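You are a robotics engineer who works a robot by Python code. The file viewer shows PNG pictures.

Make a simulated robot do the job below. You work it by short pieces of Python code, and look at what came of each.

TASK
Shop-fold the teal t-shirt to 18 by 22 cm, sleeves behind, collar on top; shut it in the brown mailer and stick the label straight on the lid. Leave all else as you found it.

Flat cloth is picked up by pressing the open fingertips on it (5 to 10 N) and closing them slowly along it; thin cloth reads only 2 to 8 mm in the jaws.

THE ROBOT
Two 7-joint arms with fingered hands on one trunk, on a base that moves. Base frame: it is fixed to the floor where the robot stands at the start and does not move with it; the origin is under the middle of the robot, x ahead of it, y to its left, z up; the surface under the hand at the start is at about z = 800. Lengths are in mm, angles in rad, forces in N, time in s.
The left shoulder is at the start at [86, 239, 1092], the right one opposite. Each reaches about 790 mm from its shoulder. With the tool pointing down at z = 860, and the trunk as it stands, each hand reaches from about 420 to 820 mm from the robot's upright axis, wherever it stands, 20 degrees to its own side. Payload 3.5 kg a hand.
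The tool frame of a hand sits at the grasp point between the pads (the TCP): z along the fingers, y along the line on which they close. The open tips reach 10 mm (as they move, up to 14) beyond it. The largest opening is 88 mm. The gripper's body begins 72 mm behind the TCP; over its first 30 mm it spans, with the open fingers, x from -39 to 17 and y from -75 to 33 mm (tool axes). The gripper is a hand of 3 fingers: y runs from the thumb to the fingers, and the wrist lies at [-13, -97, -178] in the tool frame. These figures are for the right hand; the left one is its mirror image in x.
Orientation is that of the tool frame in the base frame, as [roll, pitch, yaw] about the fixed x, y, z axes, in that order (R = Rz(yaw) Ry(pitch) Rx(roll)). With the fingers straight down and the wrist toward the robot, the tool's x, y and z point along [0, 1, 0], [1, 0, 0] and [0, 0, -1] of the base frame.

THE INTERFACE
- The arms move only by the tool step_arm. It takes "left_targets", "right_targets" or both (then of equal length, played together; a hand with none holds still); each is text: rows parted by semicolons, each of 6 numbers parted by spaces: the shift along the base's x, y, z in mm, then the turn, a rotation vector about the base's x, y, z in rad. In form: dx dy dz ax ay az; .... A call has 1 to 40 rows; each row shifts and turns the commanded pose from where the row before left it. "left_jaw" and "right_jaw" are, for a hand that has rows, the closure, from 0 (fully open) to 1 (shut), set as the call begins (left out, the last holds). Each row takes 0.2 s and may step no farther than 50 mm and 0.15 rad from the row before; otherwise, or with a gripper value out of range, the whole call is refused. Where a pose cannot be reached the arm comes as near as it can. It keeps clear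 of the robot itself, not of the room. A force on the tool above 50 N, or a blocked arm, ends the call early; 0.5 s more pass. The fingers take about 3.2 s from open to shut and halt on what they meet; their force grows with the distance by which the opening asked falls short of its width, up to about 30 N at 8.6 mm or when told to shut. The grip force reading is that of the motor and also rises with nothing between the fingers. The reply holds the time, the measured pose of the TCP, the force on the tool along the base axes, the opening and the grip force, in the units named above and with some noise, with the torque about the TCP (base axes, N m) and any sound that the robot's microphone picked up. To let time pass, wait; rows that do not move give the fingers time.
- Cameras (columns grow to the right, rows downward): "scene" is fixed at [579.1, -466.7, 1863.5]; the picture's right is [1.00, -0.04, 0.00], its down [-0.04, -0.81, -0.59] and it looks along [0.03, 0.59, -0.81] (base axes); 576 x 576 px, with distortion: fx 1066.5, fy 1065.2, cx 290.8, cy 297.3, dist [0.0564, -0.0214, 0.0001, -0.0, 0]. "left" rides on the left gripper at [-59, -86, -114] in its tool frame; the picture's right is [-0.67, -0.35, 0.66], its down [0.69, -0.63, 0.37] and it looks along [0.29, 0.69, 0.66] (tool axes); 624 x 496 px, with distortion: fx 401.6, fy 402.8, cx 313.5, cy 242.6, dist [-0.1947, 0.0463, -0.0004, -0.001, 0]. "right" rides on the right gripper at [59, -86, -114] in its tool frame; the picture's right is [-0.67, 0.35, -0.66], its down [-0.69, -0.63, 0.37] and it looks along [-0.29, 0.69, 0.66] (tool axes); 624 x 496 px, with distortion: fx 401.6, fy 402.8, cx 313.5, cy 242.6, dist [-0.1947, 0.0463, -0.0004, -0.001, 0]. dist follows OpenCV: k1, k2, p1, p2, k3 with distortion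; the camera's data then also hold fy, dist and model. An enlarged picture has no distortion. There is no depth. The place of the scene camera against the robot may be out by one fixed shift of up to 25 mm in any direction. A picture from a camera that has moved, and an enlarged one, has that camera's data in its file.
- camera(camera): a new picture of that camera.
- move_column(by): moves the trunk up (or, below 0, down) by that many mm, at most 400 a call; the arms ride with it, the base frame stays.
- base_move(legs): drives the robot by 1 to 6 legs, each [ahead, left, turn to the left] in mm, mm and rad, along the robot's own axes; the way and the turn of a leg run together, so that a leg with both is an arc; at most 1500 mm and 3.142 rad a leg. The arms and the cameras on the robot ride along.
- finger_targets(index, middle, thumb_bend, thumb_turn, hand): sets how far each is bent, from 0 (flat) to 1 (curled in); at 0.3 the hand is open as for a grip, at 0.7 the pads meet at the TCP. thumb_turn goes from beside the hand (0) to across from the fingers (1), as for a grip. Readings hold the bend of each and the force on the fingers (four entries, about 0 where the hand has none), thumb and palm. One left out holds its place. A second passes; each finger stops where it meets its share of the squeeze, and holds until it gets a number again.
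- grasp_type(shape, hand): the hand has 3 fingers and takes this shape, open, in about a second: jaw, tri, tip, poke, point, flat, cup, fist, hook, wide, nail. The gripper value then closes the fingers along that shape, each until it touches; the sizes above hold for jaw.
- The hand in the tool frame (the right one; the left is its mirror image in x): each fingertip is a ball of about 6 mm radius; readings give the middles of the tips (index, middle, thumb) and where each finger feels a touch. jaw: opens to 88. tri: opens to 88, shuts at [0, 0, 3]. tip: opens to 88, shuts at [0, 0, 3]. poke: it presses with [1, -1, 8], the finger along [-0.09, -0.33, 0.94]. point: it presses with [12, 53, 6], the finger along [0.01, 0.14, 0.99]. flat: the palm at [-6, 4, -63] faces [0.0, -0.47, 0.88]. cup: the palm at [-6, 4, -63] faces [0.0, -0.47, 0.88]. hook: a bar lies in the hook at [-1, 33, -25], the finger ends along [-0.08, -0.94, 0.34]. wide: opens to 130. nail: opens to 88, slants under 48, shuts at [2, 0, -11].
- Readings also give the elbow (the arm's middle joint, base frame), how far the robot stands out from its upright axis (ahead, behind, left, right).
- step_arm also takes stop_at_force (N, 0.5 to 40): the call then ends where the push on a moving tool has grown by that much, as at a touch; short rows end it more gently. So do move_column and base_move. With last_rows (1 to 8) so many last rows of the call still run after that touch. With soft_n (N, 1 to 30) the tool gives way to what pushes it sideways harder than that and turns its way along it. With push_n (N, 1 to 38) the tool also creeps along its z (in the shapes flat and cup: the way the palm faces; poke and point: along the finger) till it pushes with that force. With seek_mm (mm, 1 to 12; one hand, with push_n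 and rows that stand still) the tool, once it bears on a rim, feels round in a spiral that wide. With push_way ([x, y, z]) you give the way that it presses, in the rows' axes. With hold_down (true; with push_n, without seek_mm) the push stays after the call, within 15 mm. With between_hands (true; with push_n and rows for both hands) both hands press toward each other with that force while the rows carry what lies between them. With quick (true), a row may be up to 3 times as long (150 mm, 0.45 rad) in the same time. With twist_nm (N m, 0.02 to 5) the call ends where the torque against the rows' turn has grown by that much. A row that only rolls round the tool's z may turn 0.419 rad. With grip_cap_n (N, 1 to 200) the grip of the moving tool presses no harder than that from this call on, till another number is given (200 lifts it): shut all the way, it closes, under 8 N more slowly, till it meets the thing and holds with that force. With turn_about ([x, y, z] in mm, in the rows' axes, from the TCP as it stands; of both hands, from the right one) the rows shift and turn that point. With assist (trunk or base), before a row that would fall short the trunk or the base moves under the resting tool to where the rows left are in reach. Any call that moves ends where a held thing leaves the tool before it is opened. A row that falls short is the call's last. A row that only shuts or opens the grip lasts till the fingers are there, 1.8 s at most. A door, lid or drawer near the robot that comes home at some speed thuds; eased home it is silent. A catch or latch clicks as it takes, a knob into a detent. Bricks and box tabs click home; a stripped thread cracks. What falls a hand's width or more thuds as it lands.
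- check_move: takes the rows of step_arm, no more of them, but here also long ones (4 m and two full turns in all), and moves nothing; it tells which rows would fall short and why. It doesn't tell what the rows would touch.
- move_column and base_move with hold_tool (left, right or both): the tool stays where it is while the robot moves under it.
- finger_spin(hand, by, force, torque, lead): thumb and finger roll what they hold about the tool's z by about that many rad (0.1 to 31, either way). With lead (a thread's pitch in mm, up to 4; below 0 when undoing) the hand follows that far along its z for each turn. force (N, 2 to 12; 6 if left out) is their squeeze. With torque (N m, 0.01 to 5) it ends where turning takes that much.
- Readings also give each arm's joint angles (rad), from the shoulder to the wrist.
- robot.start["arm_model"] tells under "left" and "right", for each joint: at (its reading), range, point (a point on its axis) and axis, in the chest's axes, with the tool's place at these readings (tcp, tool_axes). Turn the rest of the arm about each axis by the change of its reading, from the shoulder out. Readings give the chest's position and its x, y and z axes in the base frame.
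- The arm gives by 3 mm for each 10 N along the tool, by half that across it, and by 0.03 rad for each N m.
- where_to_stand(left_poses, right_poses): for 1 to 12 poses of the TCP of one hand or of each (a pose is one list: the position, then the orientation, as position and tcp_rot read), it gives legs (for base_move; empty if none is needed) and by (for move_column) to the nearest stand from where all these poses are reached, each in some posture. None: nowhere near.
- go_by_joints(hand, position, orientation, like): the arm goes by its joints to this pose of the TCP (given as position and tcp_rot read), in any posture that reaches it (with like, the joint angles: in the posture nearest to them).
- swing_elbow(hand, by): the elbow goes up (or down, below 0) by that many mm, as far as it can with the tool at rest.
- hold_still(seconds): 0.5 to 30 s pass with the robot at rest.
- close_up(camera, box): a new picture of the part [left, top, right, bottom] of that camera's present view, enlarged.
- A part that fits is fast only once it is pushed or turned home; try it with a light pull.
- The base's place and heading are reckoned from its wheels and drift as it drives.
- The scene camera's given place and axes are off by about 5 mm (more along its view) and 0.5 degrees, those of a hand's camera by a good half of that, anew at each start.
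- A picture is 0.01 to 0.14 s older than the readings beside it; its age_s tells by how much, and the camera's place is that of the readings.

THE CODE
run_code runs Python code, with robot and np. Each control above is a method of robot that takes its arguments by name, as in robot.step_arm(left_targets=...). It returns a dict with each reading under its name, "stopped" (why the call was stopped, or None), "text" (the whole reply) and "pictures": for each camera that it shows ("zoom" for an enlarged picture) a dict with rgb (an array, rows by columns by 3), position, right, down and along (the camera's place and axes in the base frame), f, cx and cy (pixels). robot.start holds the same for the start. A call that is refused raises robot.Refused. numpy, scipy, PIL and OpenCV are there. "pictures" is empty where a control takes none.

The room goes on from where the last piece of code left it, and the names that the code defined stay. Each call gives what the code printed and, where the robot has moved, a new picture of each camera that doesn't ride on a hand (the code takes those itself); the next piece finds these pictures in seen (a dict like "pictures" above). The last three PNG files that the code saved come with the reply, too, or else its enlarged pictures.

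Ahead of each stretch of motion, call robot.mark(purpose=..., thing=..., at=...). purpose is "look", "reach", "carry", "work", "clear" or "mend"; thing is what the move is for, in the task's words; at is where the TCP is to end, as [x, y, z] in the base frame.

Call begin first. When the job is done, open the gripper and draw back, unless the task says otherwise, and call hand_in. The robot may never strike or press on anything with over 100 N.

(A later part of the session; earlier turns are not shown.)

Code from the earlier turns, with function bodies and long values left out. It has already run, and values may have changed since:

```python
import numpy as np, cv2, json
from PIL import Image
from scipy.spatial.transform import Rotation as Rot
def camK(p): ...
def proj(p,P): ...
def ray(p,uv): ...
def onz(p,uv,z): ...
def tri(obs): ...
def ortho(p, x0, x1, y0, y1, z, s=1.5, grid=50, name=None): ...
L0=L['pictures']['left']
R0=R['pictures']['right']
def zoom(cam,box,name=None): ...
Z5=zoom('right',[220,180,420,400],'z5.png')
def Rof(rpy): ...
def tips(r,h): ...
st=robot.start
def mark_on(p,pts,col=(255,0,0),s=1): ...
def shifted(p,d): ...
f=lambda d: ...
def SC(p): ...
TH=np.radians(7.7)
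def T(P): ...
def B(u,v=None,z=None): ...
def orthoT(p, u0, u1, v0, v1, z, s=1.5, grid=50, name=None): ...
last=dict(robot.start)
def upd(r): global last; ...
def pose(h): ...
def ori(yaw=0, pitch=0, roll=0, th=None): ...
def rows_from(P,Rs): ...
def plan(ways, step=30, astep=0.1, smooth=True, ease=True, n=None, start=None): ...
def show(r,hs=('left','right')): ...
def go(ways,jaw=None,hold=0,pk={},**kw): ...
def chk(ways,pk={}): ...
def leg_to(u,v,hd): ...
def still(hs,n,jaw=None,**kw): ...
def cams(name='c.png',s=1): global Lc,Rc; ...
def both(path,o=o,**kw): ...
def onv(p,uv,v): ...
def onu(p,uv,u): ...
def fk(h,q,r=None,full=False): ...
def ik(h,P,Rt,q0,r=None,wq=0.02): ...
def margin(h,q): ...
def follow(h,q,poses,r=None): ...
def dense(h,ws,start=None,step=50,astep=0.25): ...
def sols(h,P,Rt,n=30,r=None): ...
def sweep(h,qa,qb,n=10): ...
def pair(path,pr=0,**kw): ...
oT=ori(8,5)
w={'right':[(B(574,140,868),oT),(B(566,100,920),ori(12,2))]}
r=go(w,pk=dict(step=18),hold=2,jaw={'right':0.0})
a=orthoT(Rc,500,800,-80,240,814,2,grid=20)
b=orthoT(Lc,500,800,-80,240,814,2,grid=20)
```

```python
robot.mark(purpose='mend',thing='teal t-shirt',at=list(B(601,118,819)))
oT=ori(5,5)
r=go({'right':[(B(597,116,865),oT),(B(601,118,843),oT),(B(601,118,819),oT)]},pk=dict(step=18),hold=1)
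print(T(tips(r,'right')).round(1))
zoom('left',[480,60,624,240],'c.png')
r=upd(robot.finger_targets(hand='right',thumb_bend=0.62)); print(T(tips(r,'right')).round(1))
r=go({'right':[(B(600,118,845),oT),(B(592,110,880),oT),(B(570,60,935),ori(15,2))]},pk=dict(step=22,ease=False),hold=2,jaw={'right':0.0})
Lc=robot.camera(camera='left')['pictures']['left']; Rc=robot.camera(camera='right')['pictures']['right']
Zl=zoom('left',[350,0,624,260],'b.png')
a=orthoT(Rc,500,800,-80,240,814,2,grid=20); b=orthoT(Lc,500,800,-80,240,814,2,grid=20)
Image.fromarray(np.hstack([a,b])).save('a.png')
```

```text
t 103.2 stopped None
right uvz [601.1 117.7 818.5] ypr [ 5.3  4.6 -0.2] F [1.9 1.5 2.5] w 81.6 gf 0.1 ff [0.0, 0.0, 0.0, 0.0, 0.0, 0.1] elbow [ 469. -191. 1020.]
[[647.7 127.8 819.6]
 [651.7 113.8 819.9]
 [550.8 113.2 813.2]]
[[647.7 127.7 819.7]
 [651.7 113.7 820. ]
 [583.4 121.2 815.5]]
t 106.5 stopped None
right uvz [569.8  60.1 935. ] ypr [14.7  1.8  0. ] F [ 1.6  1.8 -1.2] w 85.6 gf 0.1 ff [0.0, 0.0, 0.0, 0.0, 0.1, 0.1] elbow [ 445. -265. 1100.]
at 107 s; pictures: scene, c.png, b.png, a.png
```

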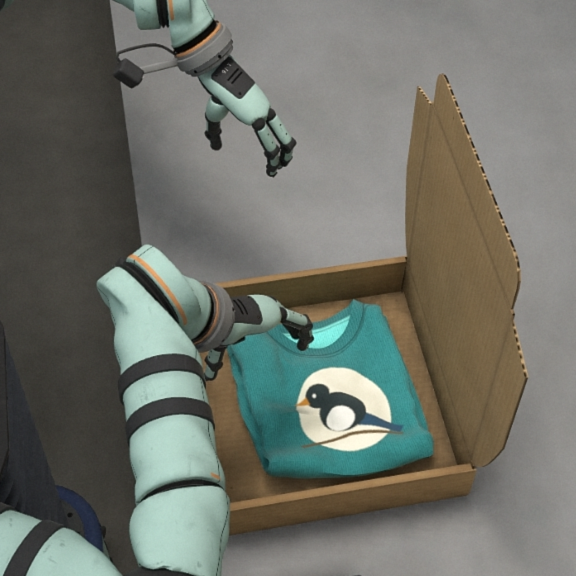

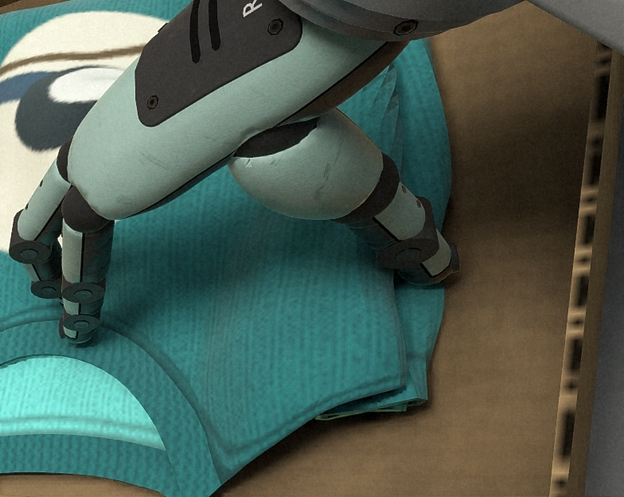

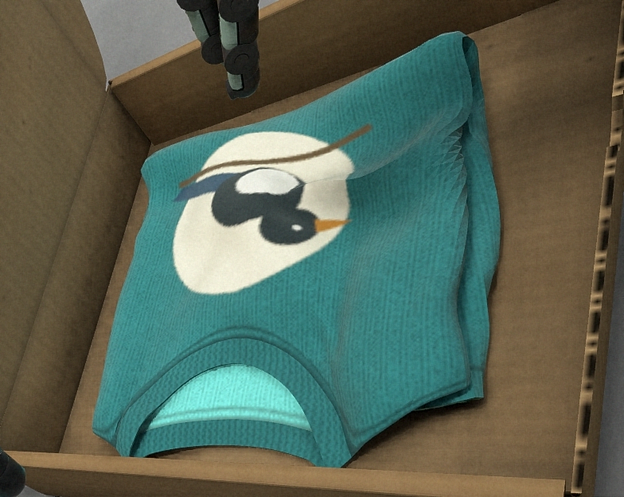

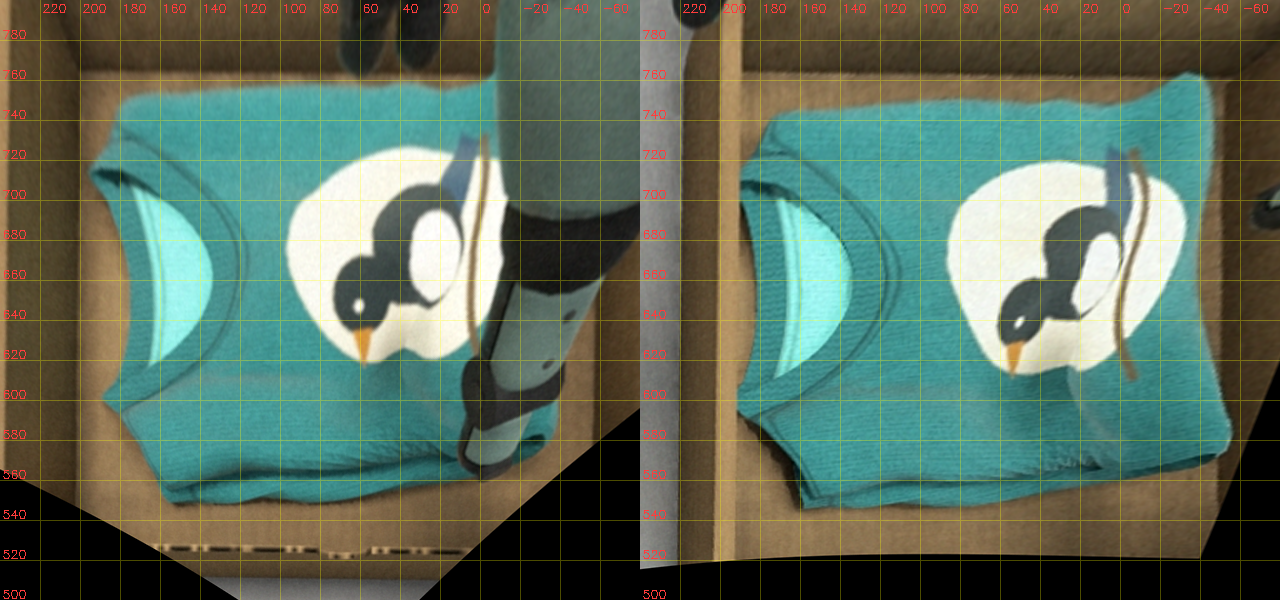

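```python
robot.mark(purpose='mend',thing='teal t-shirt',at=list(B(562,95,817)))
oT=ori(90)
w={'right':[(B(598,88,895),ori(70)),(B(605,95,855),oT),(B(605,95,822),oT)]}
c=chk(w,pk=dict(step=20,astep=0.13))
if 'every row' in c['text']:
    r=go(w,pk=dict(step=20,astep=0.13))
    r=still(('right',),6,push_n=3.5)
    print(T(tips(r,'right')).round(1),r.get('right_mean force'))
    Zl=zoom('left',[350,0,624,260],'b.png')
```

```text
every row is in reach
right fingertips at the last pose, as now bent (base frame): [[575.0, 225.0, 821.0], [589.0, 226.0, 820.0], [594.0, 126.0, 821.0]]
t 109.7 stopped None
right uvz [605.2  95.2 822.3] ypr [90.   0.4  0.3] F [-0.   1.3  3.2] w 85.6 gf 0.0 ff [0.1, 0.0, 0.1, 0.0, 0.0, 0.0] elbow [ 442. -233.  996.]
t 111.0 stopped None
right uvz [605.1  94.8 822. ] ypr [89.9  0.4  0.3] F [0.2 1.5 3.4] w 85.6 gf 0.1 ff [0.0, 0.0, 0.0, 0.1, 0.0, 0.0] elbow [ 442. -233.  996.]
[[600.3 145.2 820.7]
 [614.7 143.5 820.1]
 [605.2  44.4 820.3]] [-0.07, 1.38, 3.3]
at 111 s; pictures: scene, b.png
```

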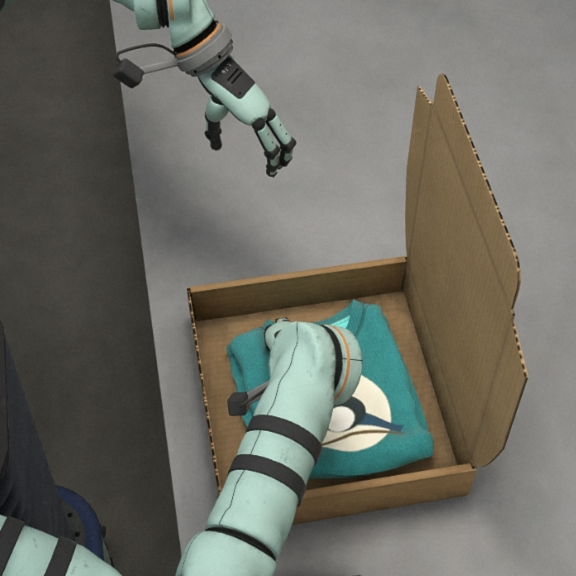

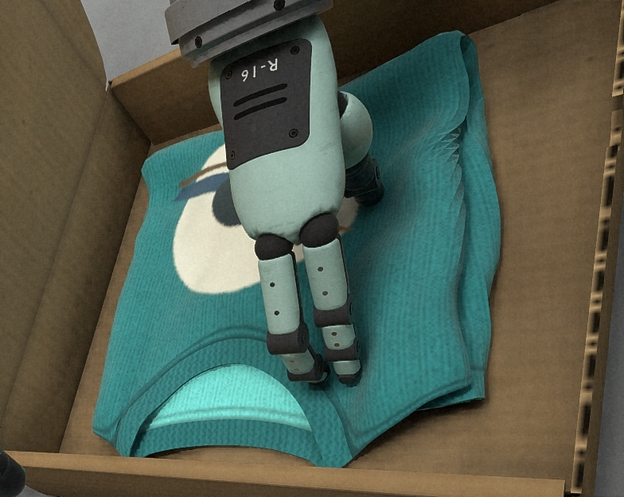

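```python
r=go({'right':[(B(603,95,820),ori(90)),(B(583,95,820),ori(88.7))]},pk=dict(step=4,ease=False))
Zl=zoom('left',[350,0,624,260],'b.png')
```

```text
t 112.8 stopped None
right uvz [583.2  95.1 820.4] ypr [88.9 -0.3  0. ] F [2.  0.6 1. ] w 80.8 gf 0.0 ff [0.0, 0.0, 0.1, 0.0, 0.0, 0.0] elbow [ 435. -244.  995.]
at 113 s; pictures: scene, b.png
```

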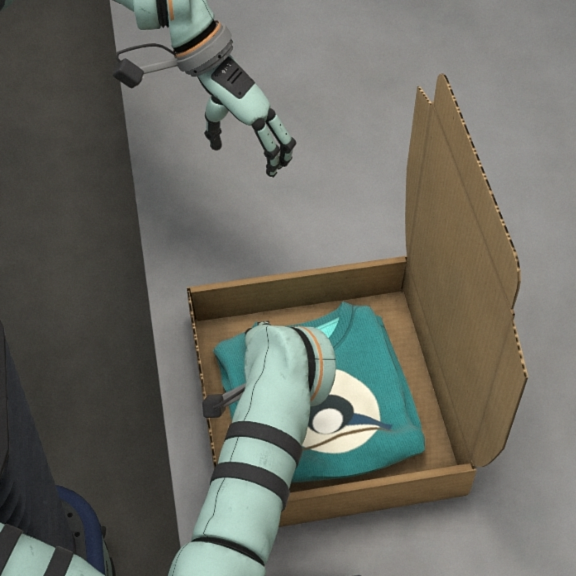

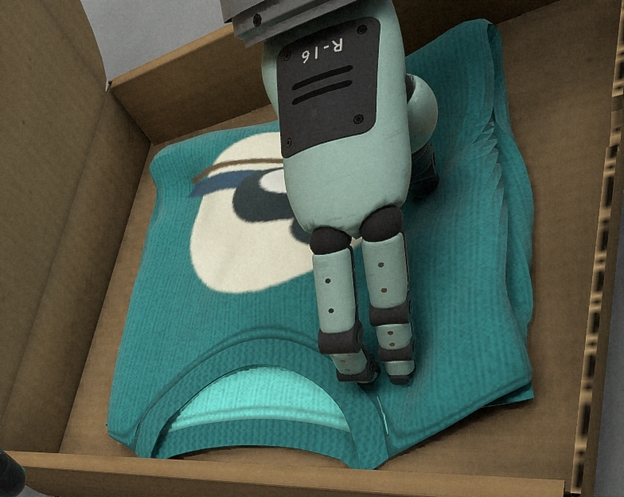

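```python
Lc=robot.camera(camera='left')['pictures']['left']
Zs=SC(zoom('scene',[180,230,480,530],'b.png'))
a=orthoT(Zs,500,800,-80,240,812,2,grid=20); b=orthoT(Zl,500,800,-80,240,812,2,grid=20)
Image.fromarray(np.hstack([a,b])).save('a.png')
```

```text
at 116 s; pictures: b.png, a.png
```

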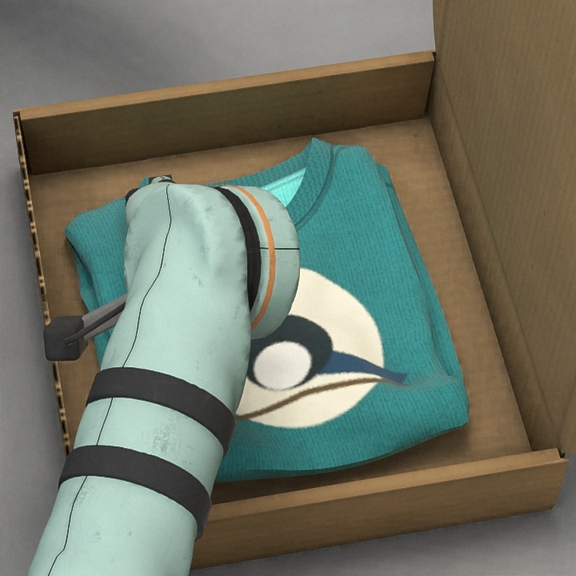

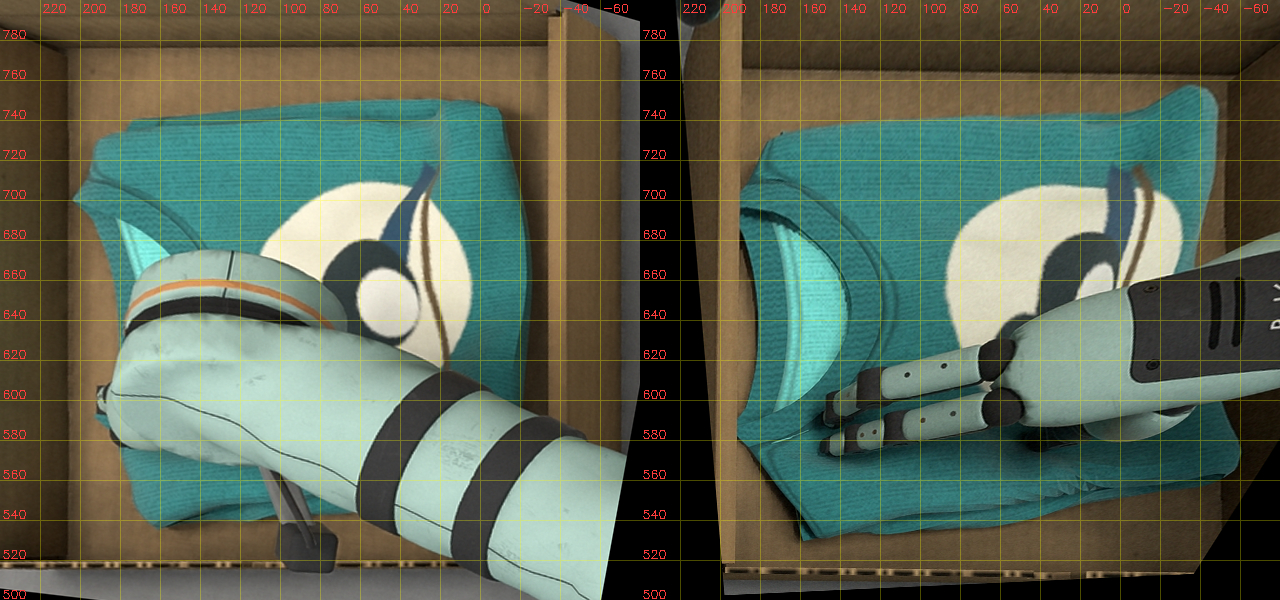

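```python
r=go({'right':[(B(581,95,818.5),ori(88.5)),(B(549,94,818.5),ori(86))]},pk=dict(step=4,ease=False))
Zl=zoom('left',[350,0,624,260],'c.png')
Zs=SC(zoom('scene',[180,230,480,530],'b.png'))
a=orthoT(Zs,500,800,-80,240,812,2,grid=20); b=orthoT(Zl,500,800,-80,240,812,2,grid=20)
Image.fromarray(np.hstack([a,b])).save('a.png')
```

```text
t 119.8 stopped None
right uvz [549.   94.  818.6] ypr [86.   0.2 -0.1] F [2.4 1.2 2.8] w 74.8 gf 0.0 ff [0.0, 0.0, 0.1, 0.1, 0.1, 0.0] elbow [ 423. -262.  993.]
at 120 s; pictures: scene, c.png, b.png, a.png
```

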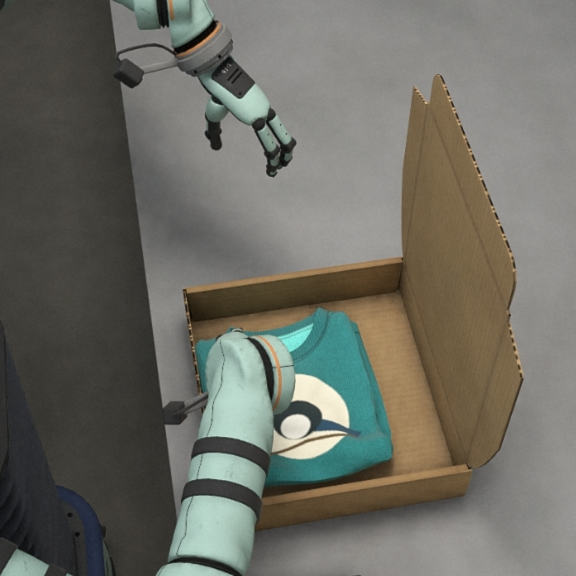

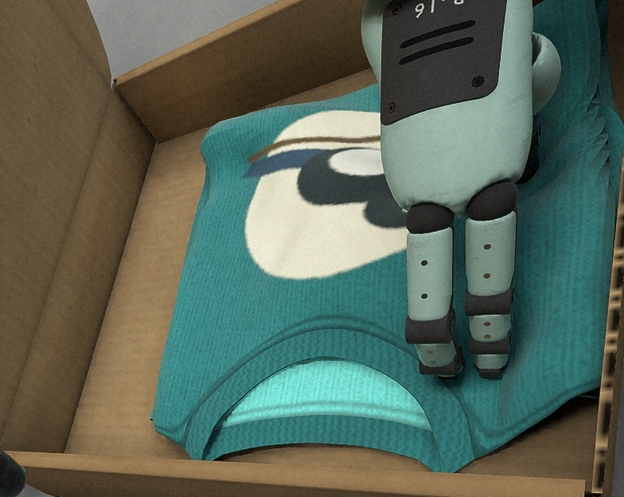

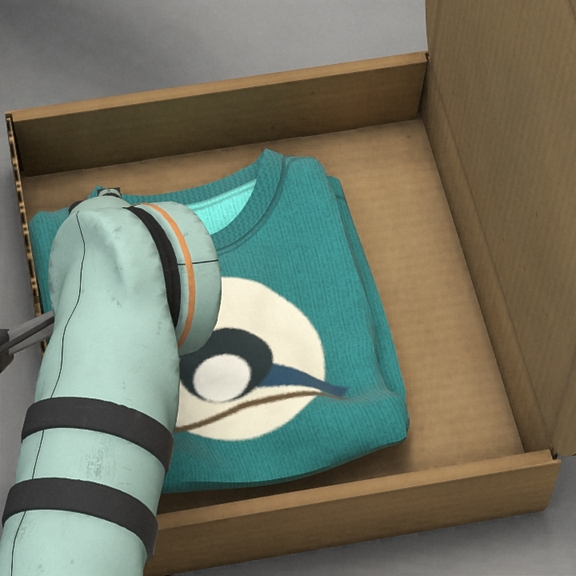

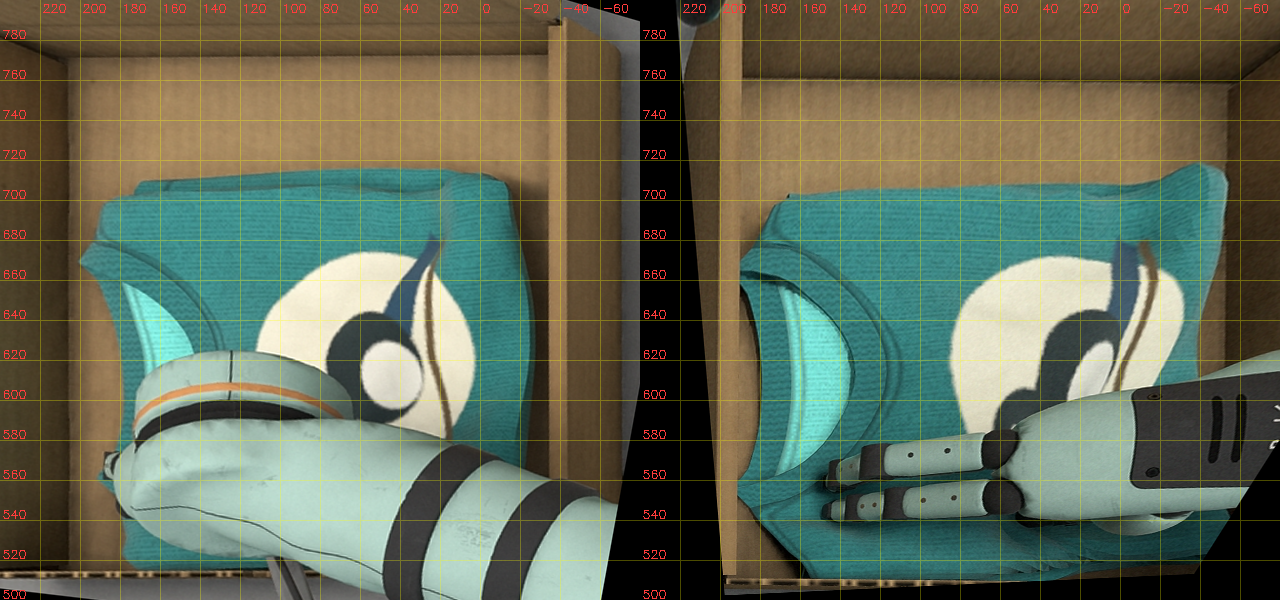

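```python
robot.mark(purpose='mend',thing='teal t-shirt',at=list(B(632,88,819)))
oT=ori(88)
r=go({'right':[(B(551,94,845),ori(86)),(B(600,91,866),oT),(B(648,88,848),oT),(B(650,88,819),oT)]},pk=dict(step=18),hold=2,jaw={'right':0.0})
print(T(tips(r,'right')).round(1),r.get('right_mean force'))
Zl=zoom('left',[380,0,624,260],'c.png')
Zs=SC(zoom('scene',[170,230,470,530],'b.png'))
Rc=robot.camera(camera='right')['pictures']['right']; Image.fromarray(Rc['rgb']).save('a.png')
```

```text
t 122.9 stopped None
right uvz [649.6  88.2 819.6] ypr [88.1  0.3 -0.1] F [0.  1.5 3.9] w 83.2 gf 0.1 ff [0.0, 0.1, 0.0, 0.0, 0.1, 0.0] elbow [ 452. -214.  998.]
[[645.7 138.1 817.7]
 [660.  136.7 817.2]
 [647.1  37.1 817.6]] [-0.06, 1.45, 3.8]
at 123 s; pictures: scene, c.png, b.png, a.png
```

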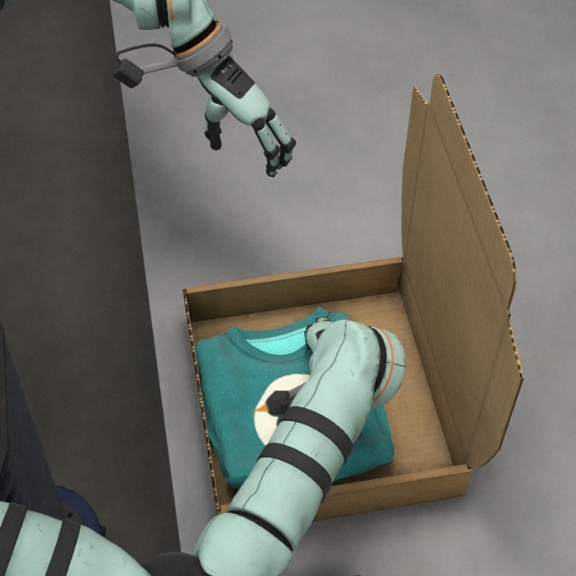

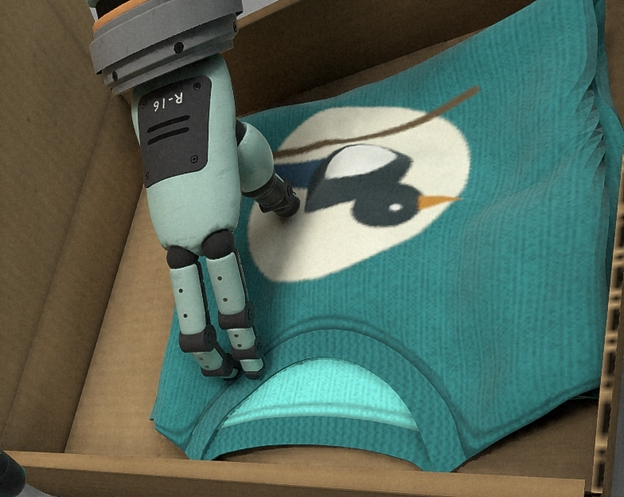

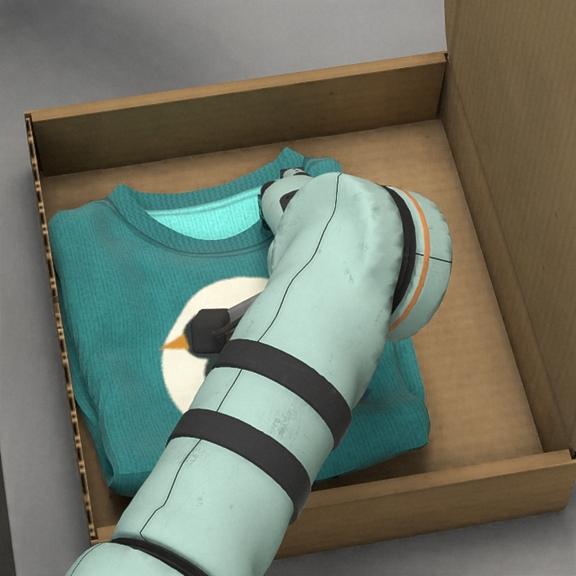

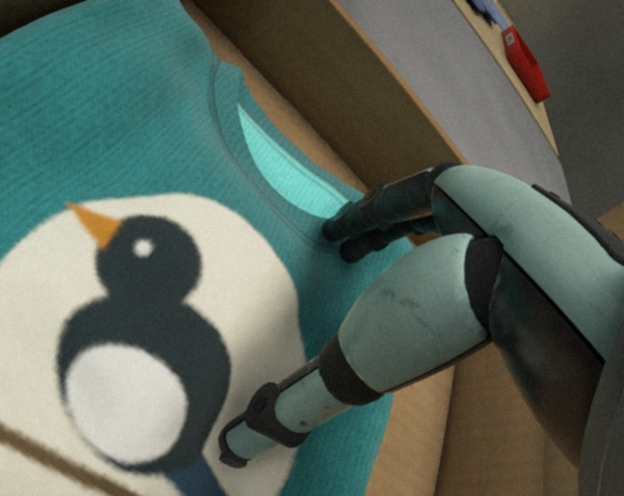

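```python
r=go({'right':[(B(633,88,819),ori(87.5))]},pk=dict(step=4,ease=False))
robot.mark(purpose='clear',thing='teal t-shirt',at=list(B(600,-60,960)))
r=go({'right':[(B(633,88,850),ori(87.5)),(B(625,50,910),ori(80)),(B(600,-70,965),ori(45))]},pk=dict(step=25))
cams()
Zs=SC(zoom('scene',[170,230,470,530],'b.png'))
a=orthoT(Zs,490,790,-80,240,812,2,grid=20); b=orthoT(Rc,490,790,-80,240,812,2,grid=20)
Image.fromarray(np.hstack([a,b])).save('a.png')
```

```text
t 124.4 stopped None
right uvz [633.9  87.9 819.1] ypr [87.5  0.1 -0.2] F [3.4 1.6 4.3] w 86.0 gf 0.1 ff [0.1, 0.0, 0.0, 0.1, 0.1, 0.0] elbow [ 447. -225.  997.]
t 127.8 stopped None
right uvz [599.2 -70.1 964.3] ypr [44.9 -0.4  0.1] F [ 1.2  1.4 -0.5] w 85.0 gf 0.0 ff [0.1, 0.0, 0.1, 0.1, 0.0, 0.0] elbow [ 345. -358. 1119.]
at 128 s; pictures: scene, c.png, b.png, a.png
```

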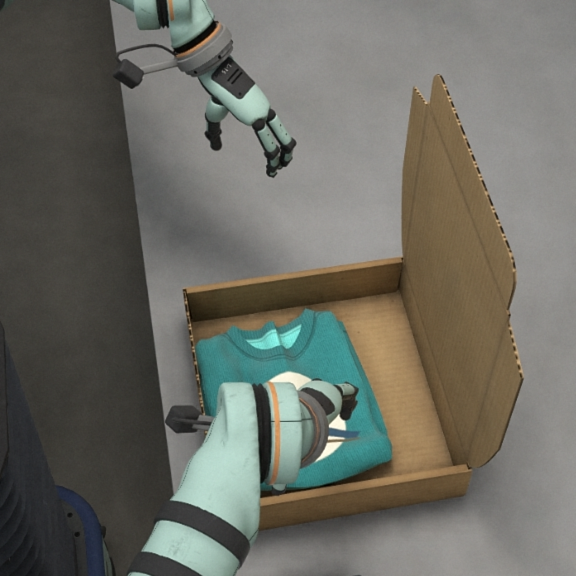

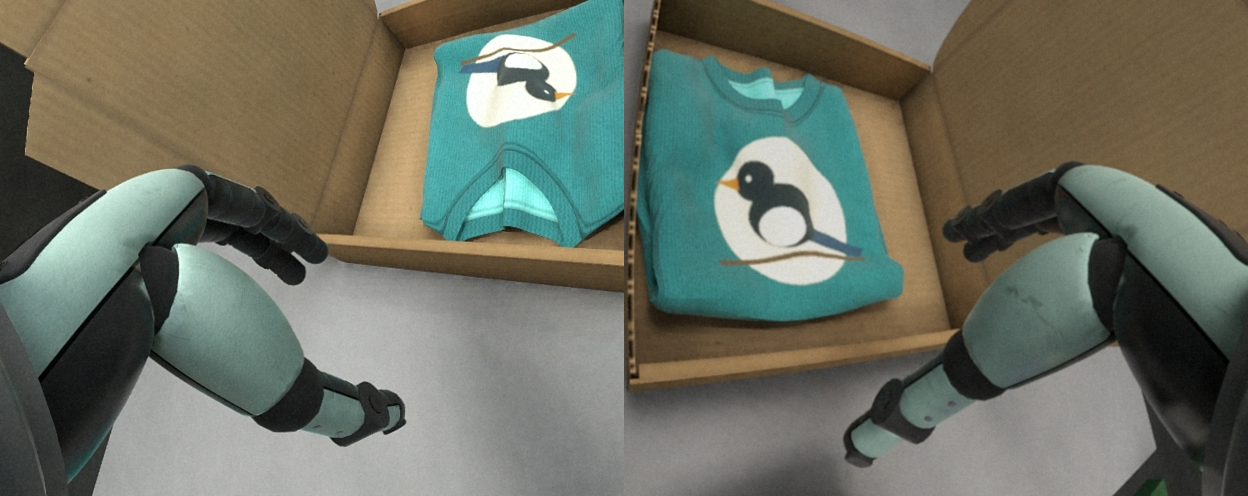

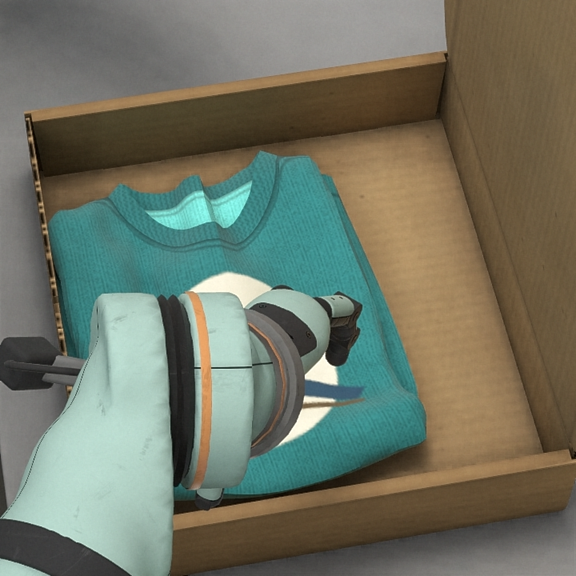

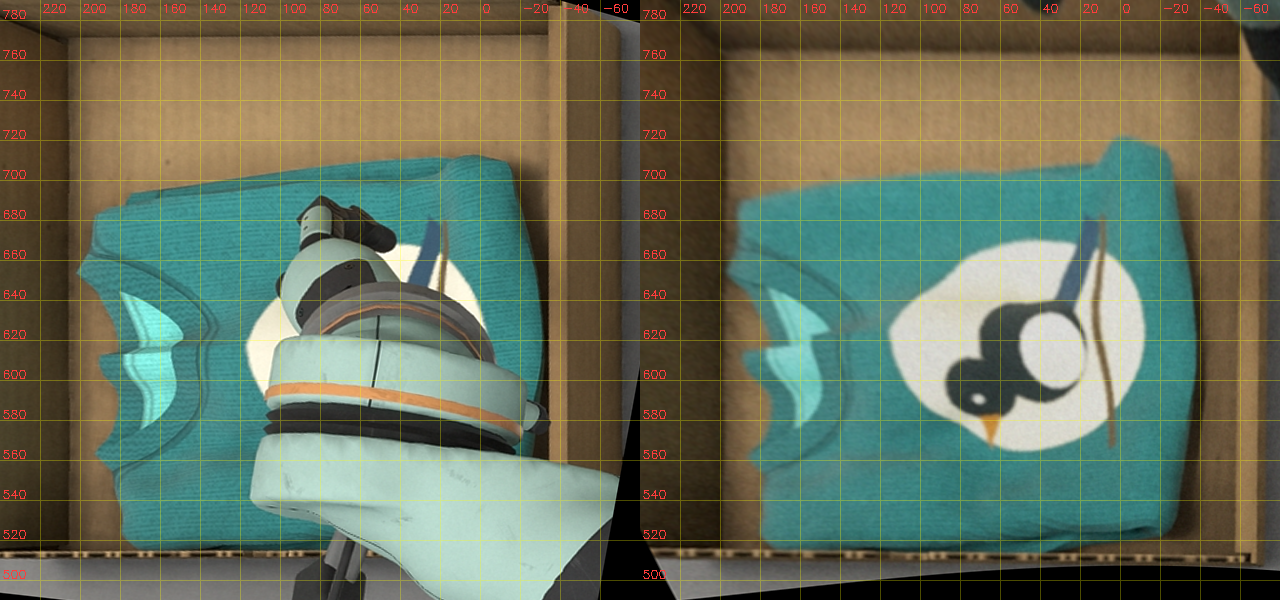

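```python
def handcam(h,P,Rt):
    base=L0 if h=='left' else R0; P0=np.array(st[h+'_position']); R_=Rot.from_euler('xyz',st[h+'_tcp_rot']); D=Rt*R_.inv()
    q=dict(base); q['position']=P+D.apply(np.array(base['position'])-P0)
    for k in ('right','down','along'): q[k]=D.apply(base[k])
    return q
Lp=handcam('left',B(695,322,1081.3),ori(-88.7,-0.3,-0.3))
print('label near-left',T(tri([(Lp,(384,9)),(Z5,(274,386))])[0]),tri([(Lp,(384,9)),(Z5,(274,386))])[1])
print('label far-left',T(tri([(Lp,(335,61)),(Z5,(349,135))])[0]),tri([(Lp,(335,61)),(Z5,(349,135))])[1])
print(T(onz(Lp,[(364,0),(384,9),(335,61),(318,50),(304,55),(326,76),(372,27)],880)).round(0))
print(T(onz(Lp,[(355,105),(400,57)],800)).round(0))
S=SC(robot.camera(camera='scene')['pictures']['scene'])
Zs=SC(zoom('scene',[360,50,560,340],'a.png')); Zl=zoom('left',[0,0,400,290],'b.png'); Zr=zoom('right',[0,0,624,496],'c.png')
```

```text
label near-left [ 494.39379975 -178.85463585  879.2       ] [2.9, 2.9]
label far-left [ 603.42168747 -179.26658106  878.4       ] [2.5, 2.5]
[[ 494. -243.  880.]
 [ 494. -172.  880.]
 [ 603. -172.  880.]
 [ 606. -241.  880.]
 [ 628. -268.  880.]
 [ 629. -160.  880.]
 [ 528. -161.  880.]]
[[ 630. -165.  800.]
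 [ 522. -168.  800.]]
at 128 s; pictures: a.png, b.png, c.png
```

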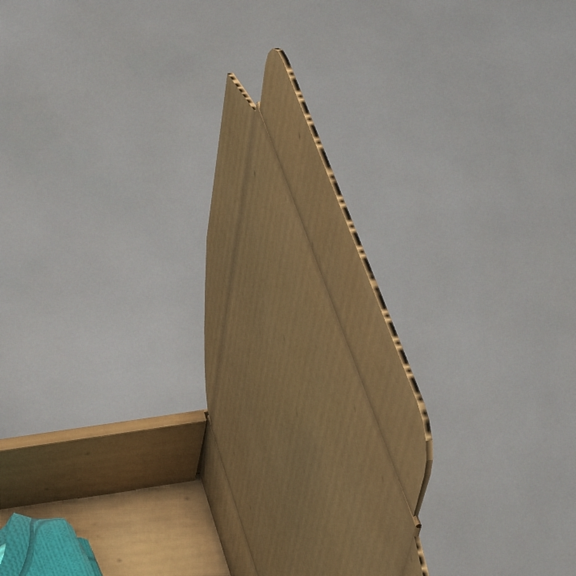

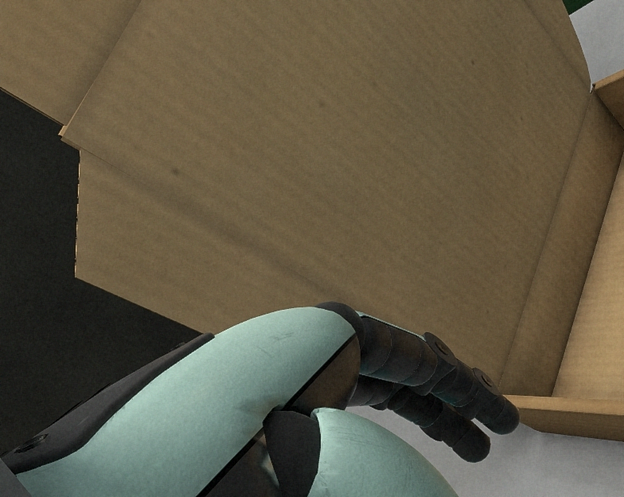

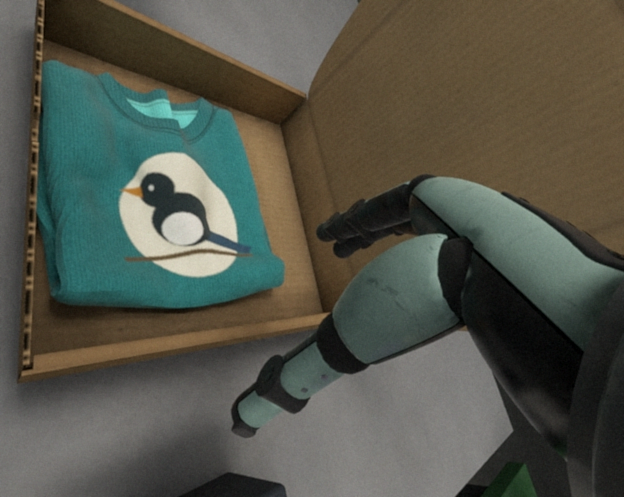

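```python
def ozy(z,y):
    z=np.array(z,float); z/=np.linalg.norm(z); y=np.array(y,float); y-=z*(y@z); y/=np.linalg.norm(y)
    return Rot.from_euler('z',TH)*Rot.from_matrix(np.array([np.cross(y,z),y,z]).T)
sd=lambda a:np.sin(np.radians(a)); cd=lambda a:np.cos(np.radians(a))
UH,ZH,VC=773.,860.,77.; HW=131.
def side(h,beta,psi,phi=90,s=200,a=35,down=0,off=0):
    sg=1 if h=='left' else -1
    el=np.array([-cd(phi),0,sd(phi)]); en=np.array([-sd(phi),0,-cd(phi)])
    G=np.array([UH,VC+sg*HW,ZH])+s*el+a*(cd(beta)*np.array([0,sg,0])+sd(beta)*en)
    z=np.array([sd(psi),-sg*cd(psi),0]); y=np.array([cd(psi),sg*sd(psi),0])
    Rd=Rot.from_euler('y',np.radians(down)); z=Rd.apply(z); y=Rd.apply(y)
    return B(G-z*(2+off)), ozy(z,y)
def tuck(beta,p,phi=90,v=60,a=35):
    el=np.array([-cd(phi),0,sd(phi)]); en=np.array([-sd(phi),0,-cd(phi)])
    return B(np.array([UH,v,ZH])+260*el+a*(cd(beta)*el+sd(beta)*en)), ori(0,p)
def sideway(h): return [side(h,0,10,off=60),side(h,0,10),side(h,20,45),side(h,45,60),side(h,100,65),side(h,95,65,60,down=10),side(h,95,65,35,down=20)]
tuckway=[(B(700,40,1210),ori(10,25)),tuck(0,20),tuck(30,60),tuck(80,90),tuck(130,105)]
labelway=[(B(450,-210,900),ori(0,75)),(B(508,-210,880),ori(0,75)),(B(480,-210,930),ori(0,70)),(B(600,77,910),ori(0,60))]
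def vr(ub,vb,dz=0):
    r=dict(last); x,y,_=last['robot x, y, heading']; r['chest position']=list(np.array(last['chest position'])+B(ub,vb,dz)-np.array([x,y,0])); return r
def evalway(h,way,r,q0):
    q=ik(h,*way[0],q0,r)[0]
    w_,m_,qs=follow(h,q,dense(h,way[1:],start=way[0]),r); return w_,m_,qs
for ub,vb,dz in [(102,137,0),(60,70,0),(20,70,0)]:
    r_=vr(ub,vb,dz); print('base',ub,vb,dz)
    for nm,h,way in (('tuck','right',tuckway),('sideL','left',sideway('left')),('sideR','right',sideway('right')),('label','right',labelway)):
        w_,m_,qs=evalway(h,way,r_,last[h+'_joint angles']); print('  ',nm,w_,m_,qs[0].round(1),qs[-1].round(1))
```

```text
base 102 137 0
   tuck [0. 0.] [1.06 1.1  1.14 0.59 1.43 0.97 0.37] [ 1.9  0.9 -1.   1.5  1.4 -1.6  1.5] [ 1.4  0.7 -1.4  1.6 -0.6 -1.9  2.6]
   sideL [0. 0.] [1.33 0.   2.05 0.23 1.33 1.43 0.72] [ 0.9  0.7 -0.3  1.6  1.5 -0.6  1.3] [ 0.2 -0.4 -0.5  2.3 -0.5 -1.4  2.2]
   sideR [0.01 0.  ] [1.53 1.19 1.14 0.   0.19 0.64 1.74] [ 0.9  1.  -0.4  1.4  2.4 -0.6  0.7] [ 0.6  0.8 -0.6  2.5  2.1  2.1 -1.3]
   label [8.25 0.02] [0.71 0.   1.5  0.   1.72 1.01 0.06] [ 0.2  1.5 -1.1  2.2 -0.9 -1.8  2.9] [-0.  -0.4 -0.4  2.1 -0.7 -0.4  0.4]
base 60 70 0
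   tuck [0. 0.] [0.97 0.85 1.08 0.91 1.52 1.02 0.3 ] [ 2.   0.6 -1.1  1.2  1.3 -1.5  1.4] [ 1.5  0.4 -1.5  1.2 -0.5 -1.8  2.7]
   sideL [0. 0.] [1.45 0.   2.37 0.22 0.9  1.52 0.92] [ 1.   0.7 -0.2  1.3  2.  -0.7  0.9] [ 0.3 -0.4 -0.2  2.3 -0.3 -1.3  2. ]
   sideR [0. 0.] [1.47 0.08 2.03 0.25 0.62 1.44 0.76] [ 1.1  0.9 -0.5  1.3  2.2 -0.5  0.7] [ 0.3 -0.3 -0.3  2.3 -0.3 -1.4  2.1]
   label [0. 0.] [1.28 0.65 1.23 0.   2.08 1.   0.25] [ 0.6  1.3 -1.3  2.2 -0.8 -1.9  2.8] [ 0.7  0.2 -0.9  1.9 -0.6 -1.5  1.7]
base 20 70 0
   tuck [0. 0.] [0.93 0.74 1.12 0.62 1.56 1.17 0.22] [ 2.   0.5 -1.1  0.9  1.3 -1.4  1.2] [ 1.6  0.3 -1.4  0.9 -0.6 -1.7  2.8]
   sideL [0. 0.] [1.58 0.   2.28 0.35 0.79 1.56 0.97] [ 1.1  0.6 -0.2  1.   2.1 -0.8  0.7] [ 0.4 -0.4 -0.   2.2 -0.3 -1.3  1.9]
   sideR [0. 0.] [1.25 1.14 0.88 0.34 0.15 0.78 2.27] [ 1.2  0.7 -0.5  1.   2.3 -0.6  0.6] [ 1.7  0.9 -1.7  2.2  2.7  2.1 -0.3]
   label [0. 0.] [1.78 0.84 1.27 0.08 2.11 1.   0.27] [ 0.6  1.3 -1.3  2.1 -0.8 -1.8  2.7] [ 1.1  0.4 -1.2  1.8 -0.2 -1.8  2.1]
at 128 s; pictures: none, as the robot has not moved
```

```python
robot.mark(purpose='reach',thing='brown mailer lid',at=list(B(773,60,1155)))
lg=leg_to(35,70,TH); lg[2]=0.0; print(lg)
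r=upd(robot.base_move(legs=[lg])); show(r); vb=r['robot x, y, heading']; print(vb,T([vb[0],vb[1],0]))
cams(); Zs=SC(zoom('scene',[160,50,560,560],'a.png'))
```

```text
[-66.06521725590378, -66.06830409469637, 0.0]
t 129.5 stopped None
left uvz [534.7 222.8 990.1] ypr [-40.1  -0.2   0.1] F [ 3.  -0.5 -1. ] w 60.4 gf 0.1 ff [0.0, 0.1, 0.0, 0.0, 0.0, 0.0] elbow [ 328.  532. 1081.]
right uvz [ 533.  -136.3  964. ] ypr [44.9 -0.4  0.1] F [0.  0.2 0.1] w 85.0 gf 0.0 ff [0.1, 0.1, 0.0, 0.1, 0.0, 0.1] elbow [ 279. -425. 1119.]
[27.2, 74.8, 0.132] [36.9769097 70.4811191  0.       ]
at 130 s; pictures: scene, c.png, a.png
```

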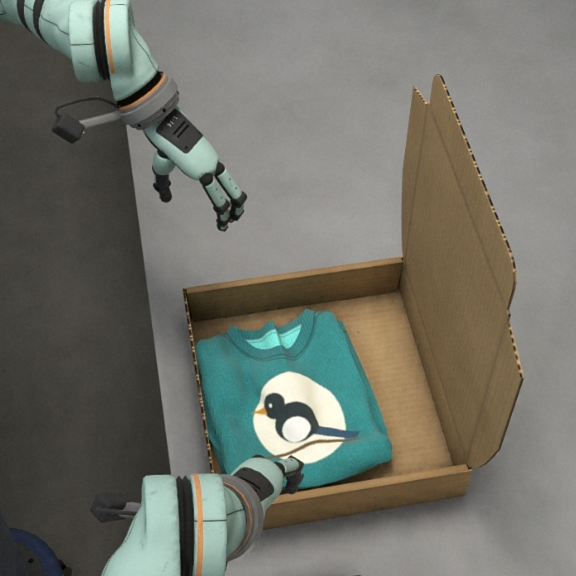

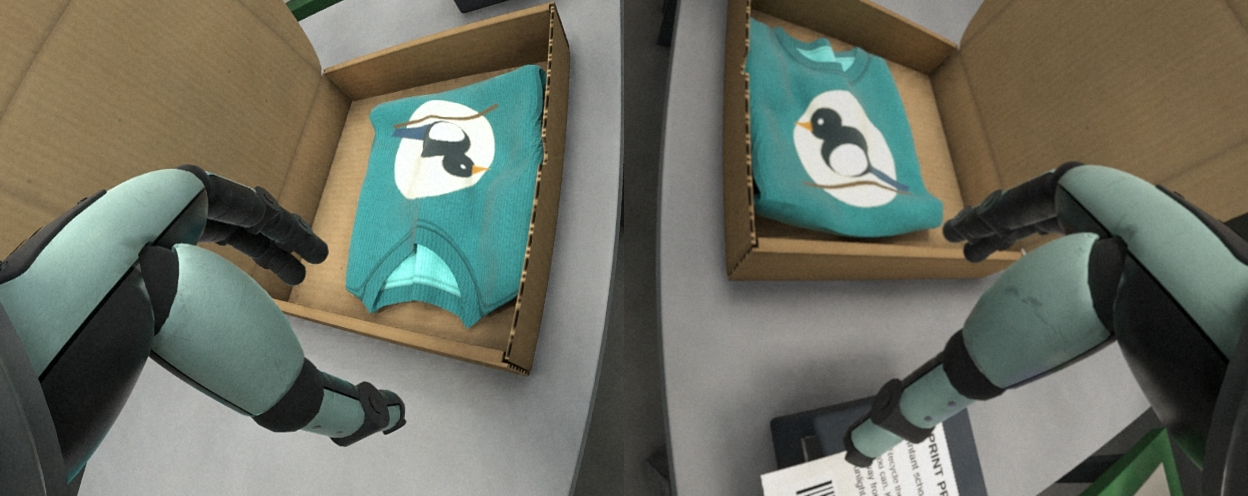

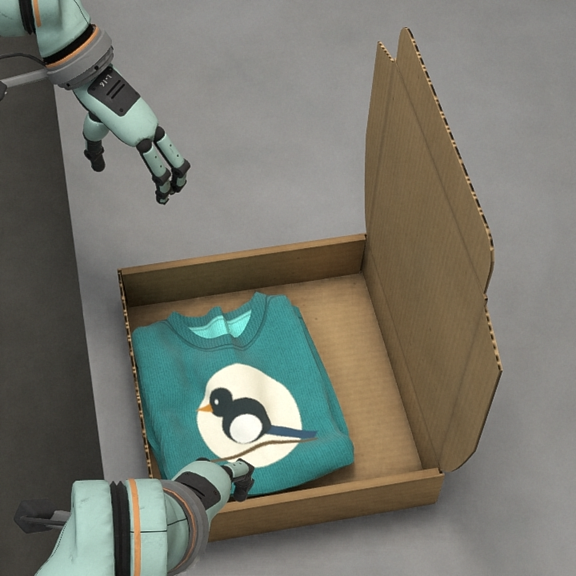

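```python
Zl=zoom('left',[280,0,600,400],'a.png'); Zr=zoom('right',[80,0,430,300],'b.png'); Zlab=zoom('right',[120,370,400,496],'c.png')
```

```text
at 130 s; pictures: a.png, b.png, c.png
```

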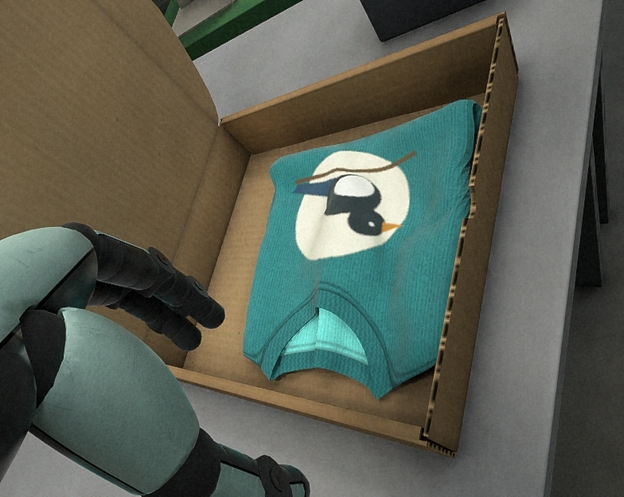

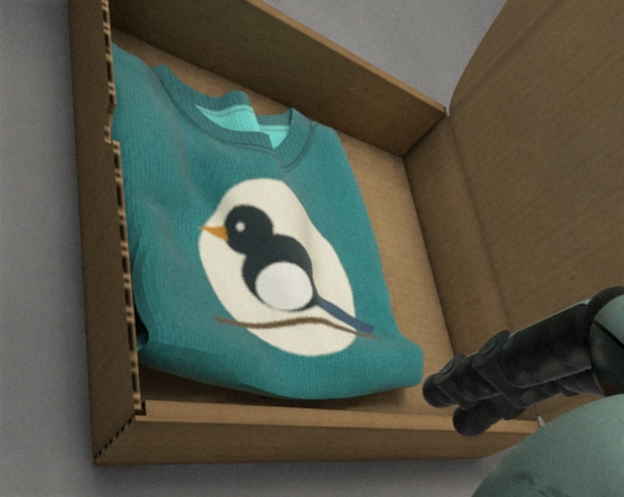

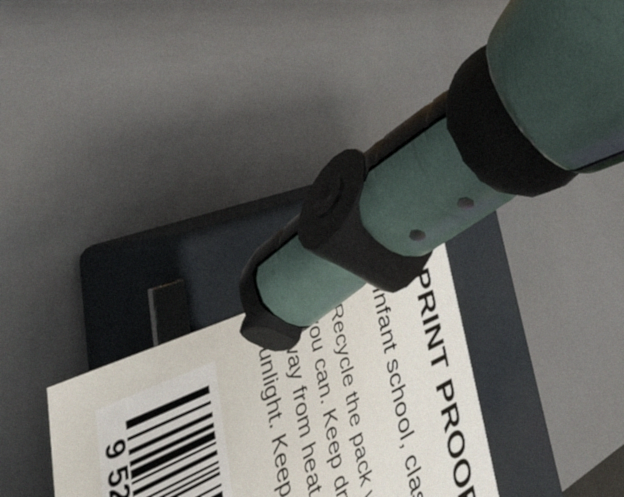

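```python
def tt(*o):
    X,e=tri(list(o)); return T(X).round(1),e
print('front-right top',tt((Zl,(505,11)),(Zr,(137,422))))
print('back-right top',tt((Zl,(219,122)),(Zr,(538,432))))
print('notch r',tt((Zl,(474,184)),(Zr,(116,143))),'notch l',tt((Zl,(469,218)),(Zr,(112,106))))
print('on860 L',T(onz(Zl,[(426,441),(505,11),(219,122)],860)).round(1).tolist(),'R',T(onz(Zr,[(137,422),(445,106),(538,432)],860)).round(1).tolist())
print('beak',tt((Zl,(400,229)),(Zr,(202,229))),'collar tips',tt((Zl,(379,399)),(Zr,(163,66))),tt((Zl,(272,380)),(Zr,(294,108))))
print('far shoulder',tt((Zl,(247,358)),(Zr,(333,128))),'far fold corner',tt((Zl,(272,165)),(Zr,(423,352))),'pucker',tt((Zl,(321,368)),(Zr,(241,91))))
print('label',T(onz(Zlab,[(47,388),(240,315),(445,245),(497,496),(55,496)],879)).round(1))
print(tt((Zlab,(47,388)),(Z5,(274,386))))
```

```text
front-right top (array([505.1, -72.5, 859.7]), [2.4, 2.4])
back-right top (array([774. , -73.2, 856.4]), [0.1, 0.1])
notch r (array([507. ,  60.9, 859.1]), [2.7, 2.7]) notch l (array([507.2,  83.4, 857.9]), [2.9, 2.9])
on860 L [[506.4, 216.3, 860.0], [502.6, -71.1, 860.0], [768.9, -68.7, 860.0]] R [[507.5, -72.5, 860.0], [777.4, 216.5, 860.0], [768.8, -74.5, 860.0]]
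beak (array([565.3,  61.6, 815.2]), [2.3, 2.3]) collar tips (array([560.7, 192. , 803.4]), [2.3, 2.3]) (array([651. , 194.9, 811.4]), [4.0, 4.0])
far shoulder (array([677.4, 181.3, 819.5]), [4.0, 4.0]) far fold corner (array([695.7, -11.7, 837.6]), [2.5, 2.5]) pucker (array([603.5, 179.4, 818.8]), [3.5, 3.5])
label [[ 489.8 -187.9  879. ]
 [ 534.  -188.1  879. ]
 [ 603.1 -190.5  879. ]
 [ 602.4 -256.1  879. ]
 [ 489.7 -207.1  879. ]]
(array([ 495.5, -186.7,  874.1]), [4.7, 4.7])
at 130 s; pictures: none, as the robot has not moved
```

```python
UH,VC=769.,72.5
def chk2(ways,step=60,astep=0.3):
    pl=plan(ways,step=step,astep=astep,ease=False)
    r=robot.check_move(**{h+'_targets':rows_from(P,Rs) for h,(P,Rs) in pl.items()})
    print(len(next(iter(pl.values()))[0])-1,[l for l in r['text'].split('\n') if 'fingertips' not in l and 'pictures' not in l]); return r
def back(pr,d): P,Rt=pr; return P-Rt.apply([0,0,d]),Rt
tw=[(B(620,-40,1130),ori(25,15)),back(tuck(0,20,v=40),60),tuck(0,20,v=40),tuck(30,60,v=40),tuck(80,90,v=40),tuck(125,100,v=40)]
chk2({'right':tw})
for down in (0,25,40):
    def sw(h,down=down):
        def sp(b,psi,**k):
            P,Rt=side(h,b,psi,**k); ax=Rt.apply([0,1,0]); sg=1 if h=='left' else -1
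            return P,Rot.from_rotvec(ax*np.radians(down)*sg)*Rt
        return [back(sp(0,10),70),sp(0,10),sp(20,45),sp(45,60),sp(110,70)]
    print(down,T(sw('left')[1][1].apply([0,0,1])).round(2))
    chk2({'left':[(B(640,330,1040),ori(-20,0,-30))]+sw('left')})
    chk2({'right':[(B(640,-190,1040),ori(20,0,30))]+sw('right')})
```

```text
13 ['every row is in reach']
0 [ 0.17 -0.98  0.  ]
12 ['every row is in reach']
11 ['every row is in reach']
25 [ 0.16 -0.89 -0.42]
11 ['every row is in reach']
10 ['every row is in reach']
40 [ 0.13 -0.75 -0.64]
10 ['every row is in reach']
10 ['every row is in reach']
at 130 s; pictures: scene
```

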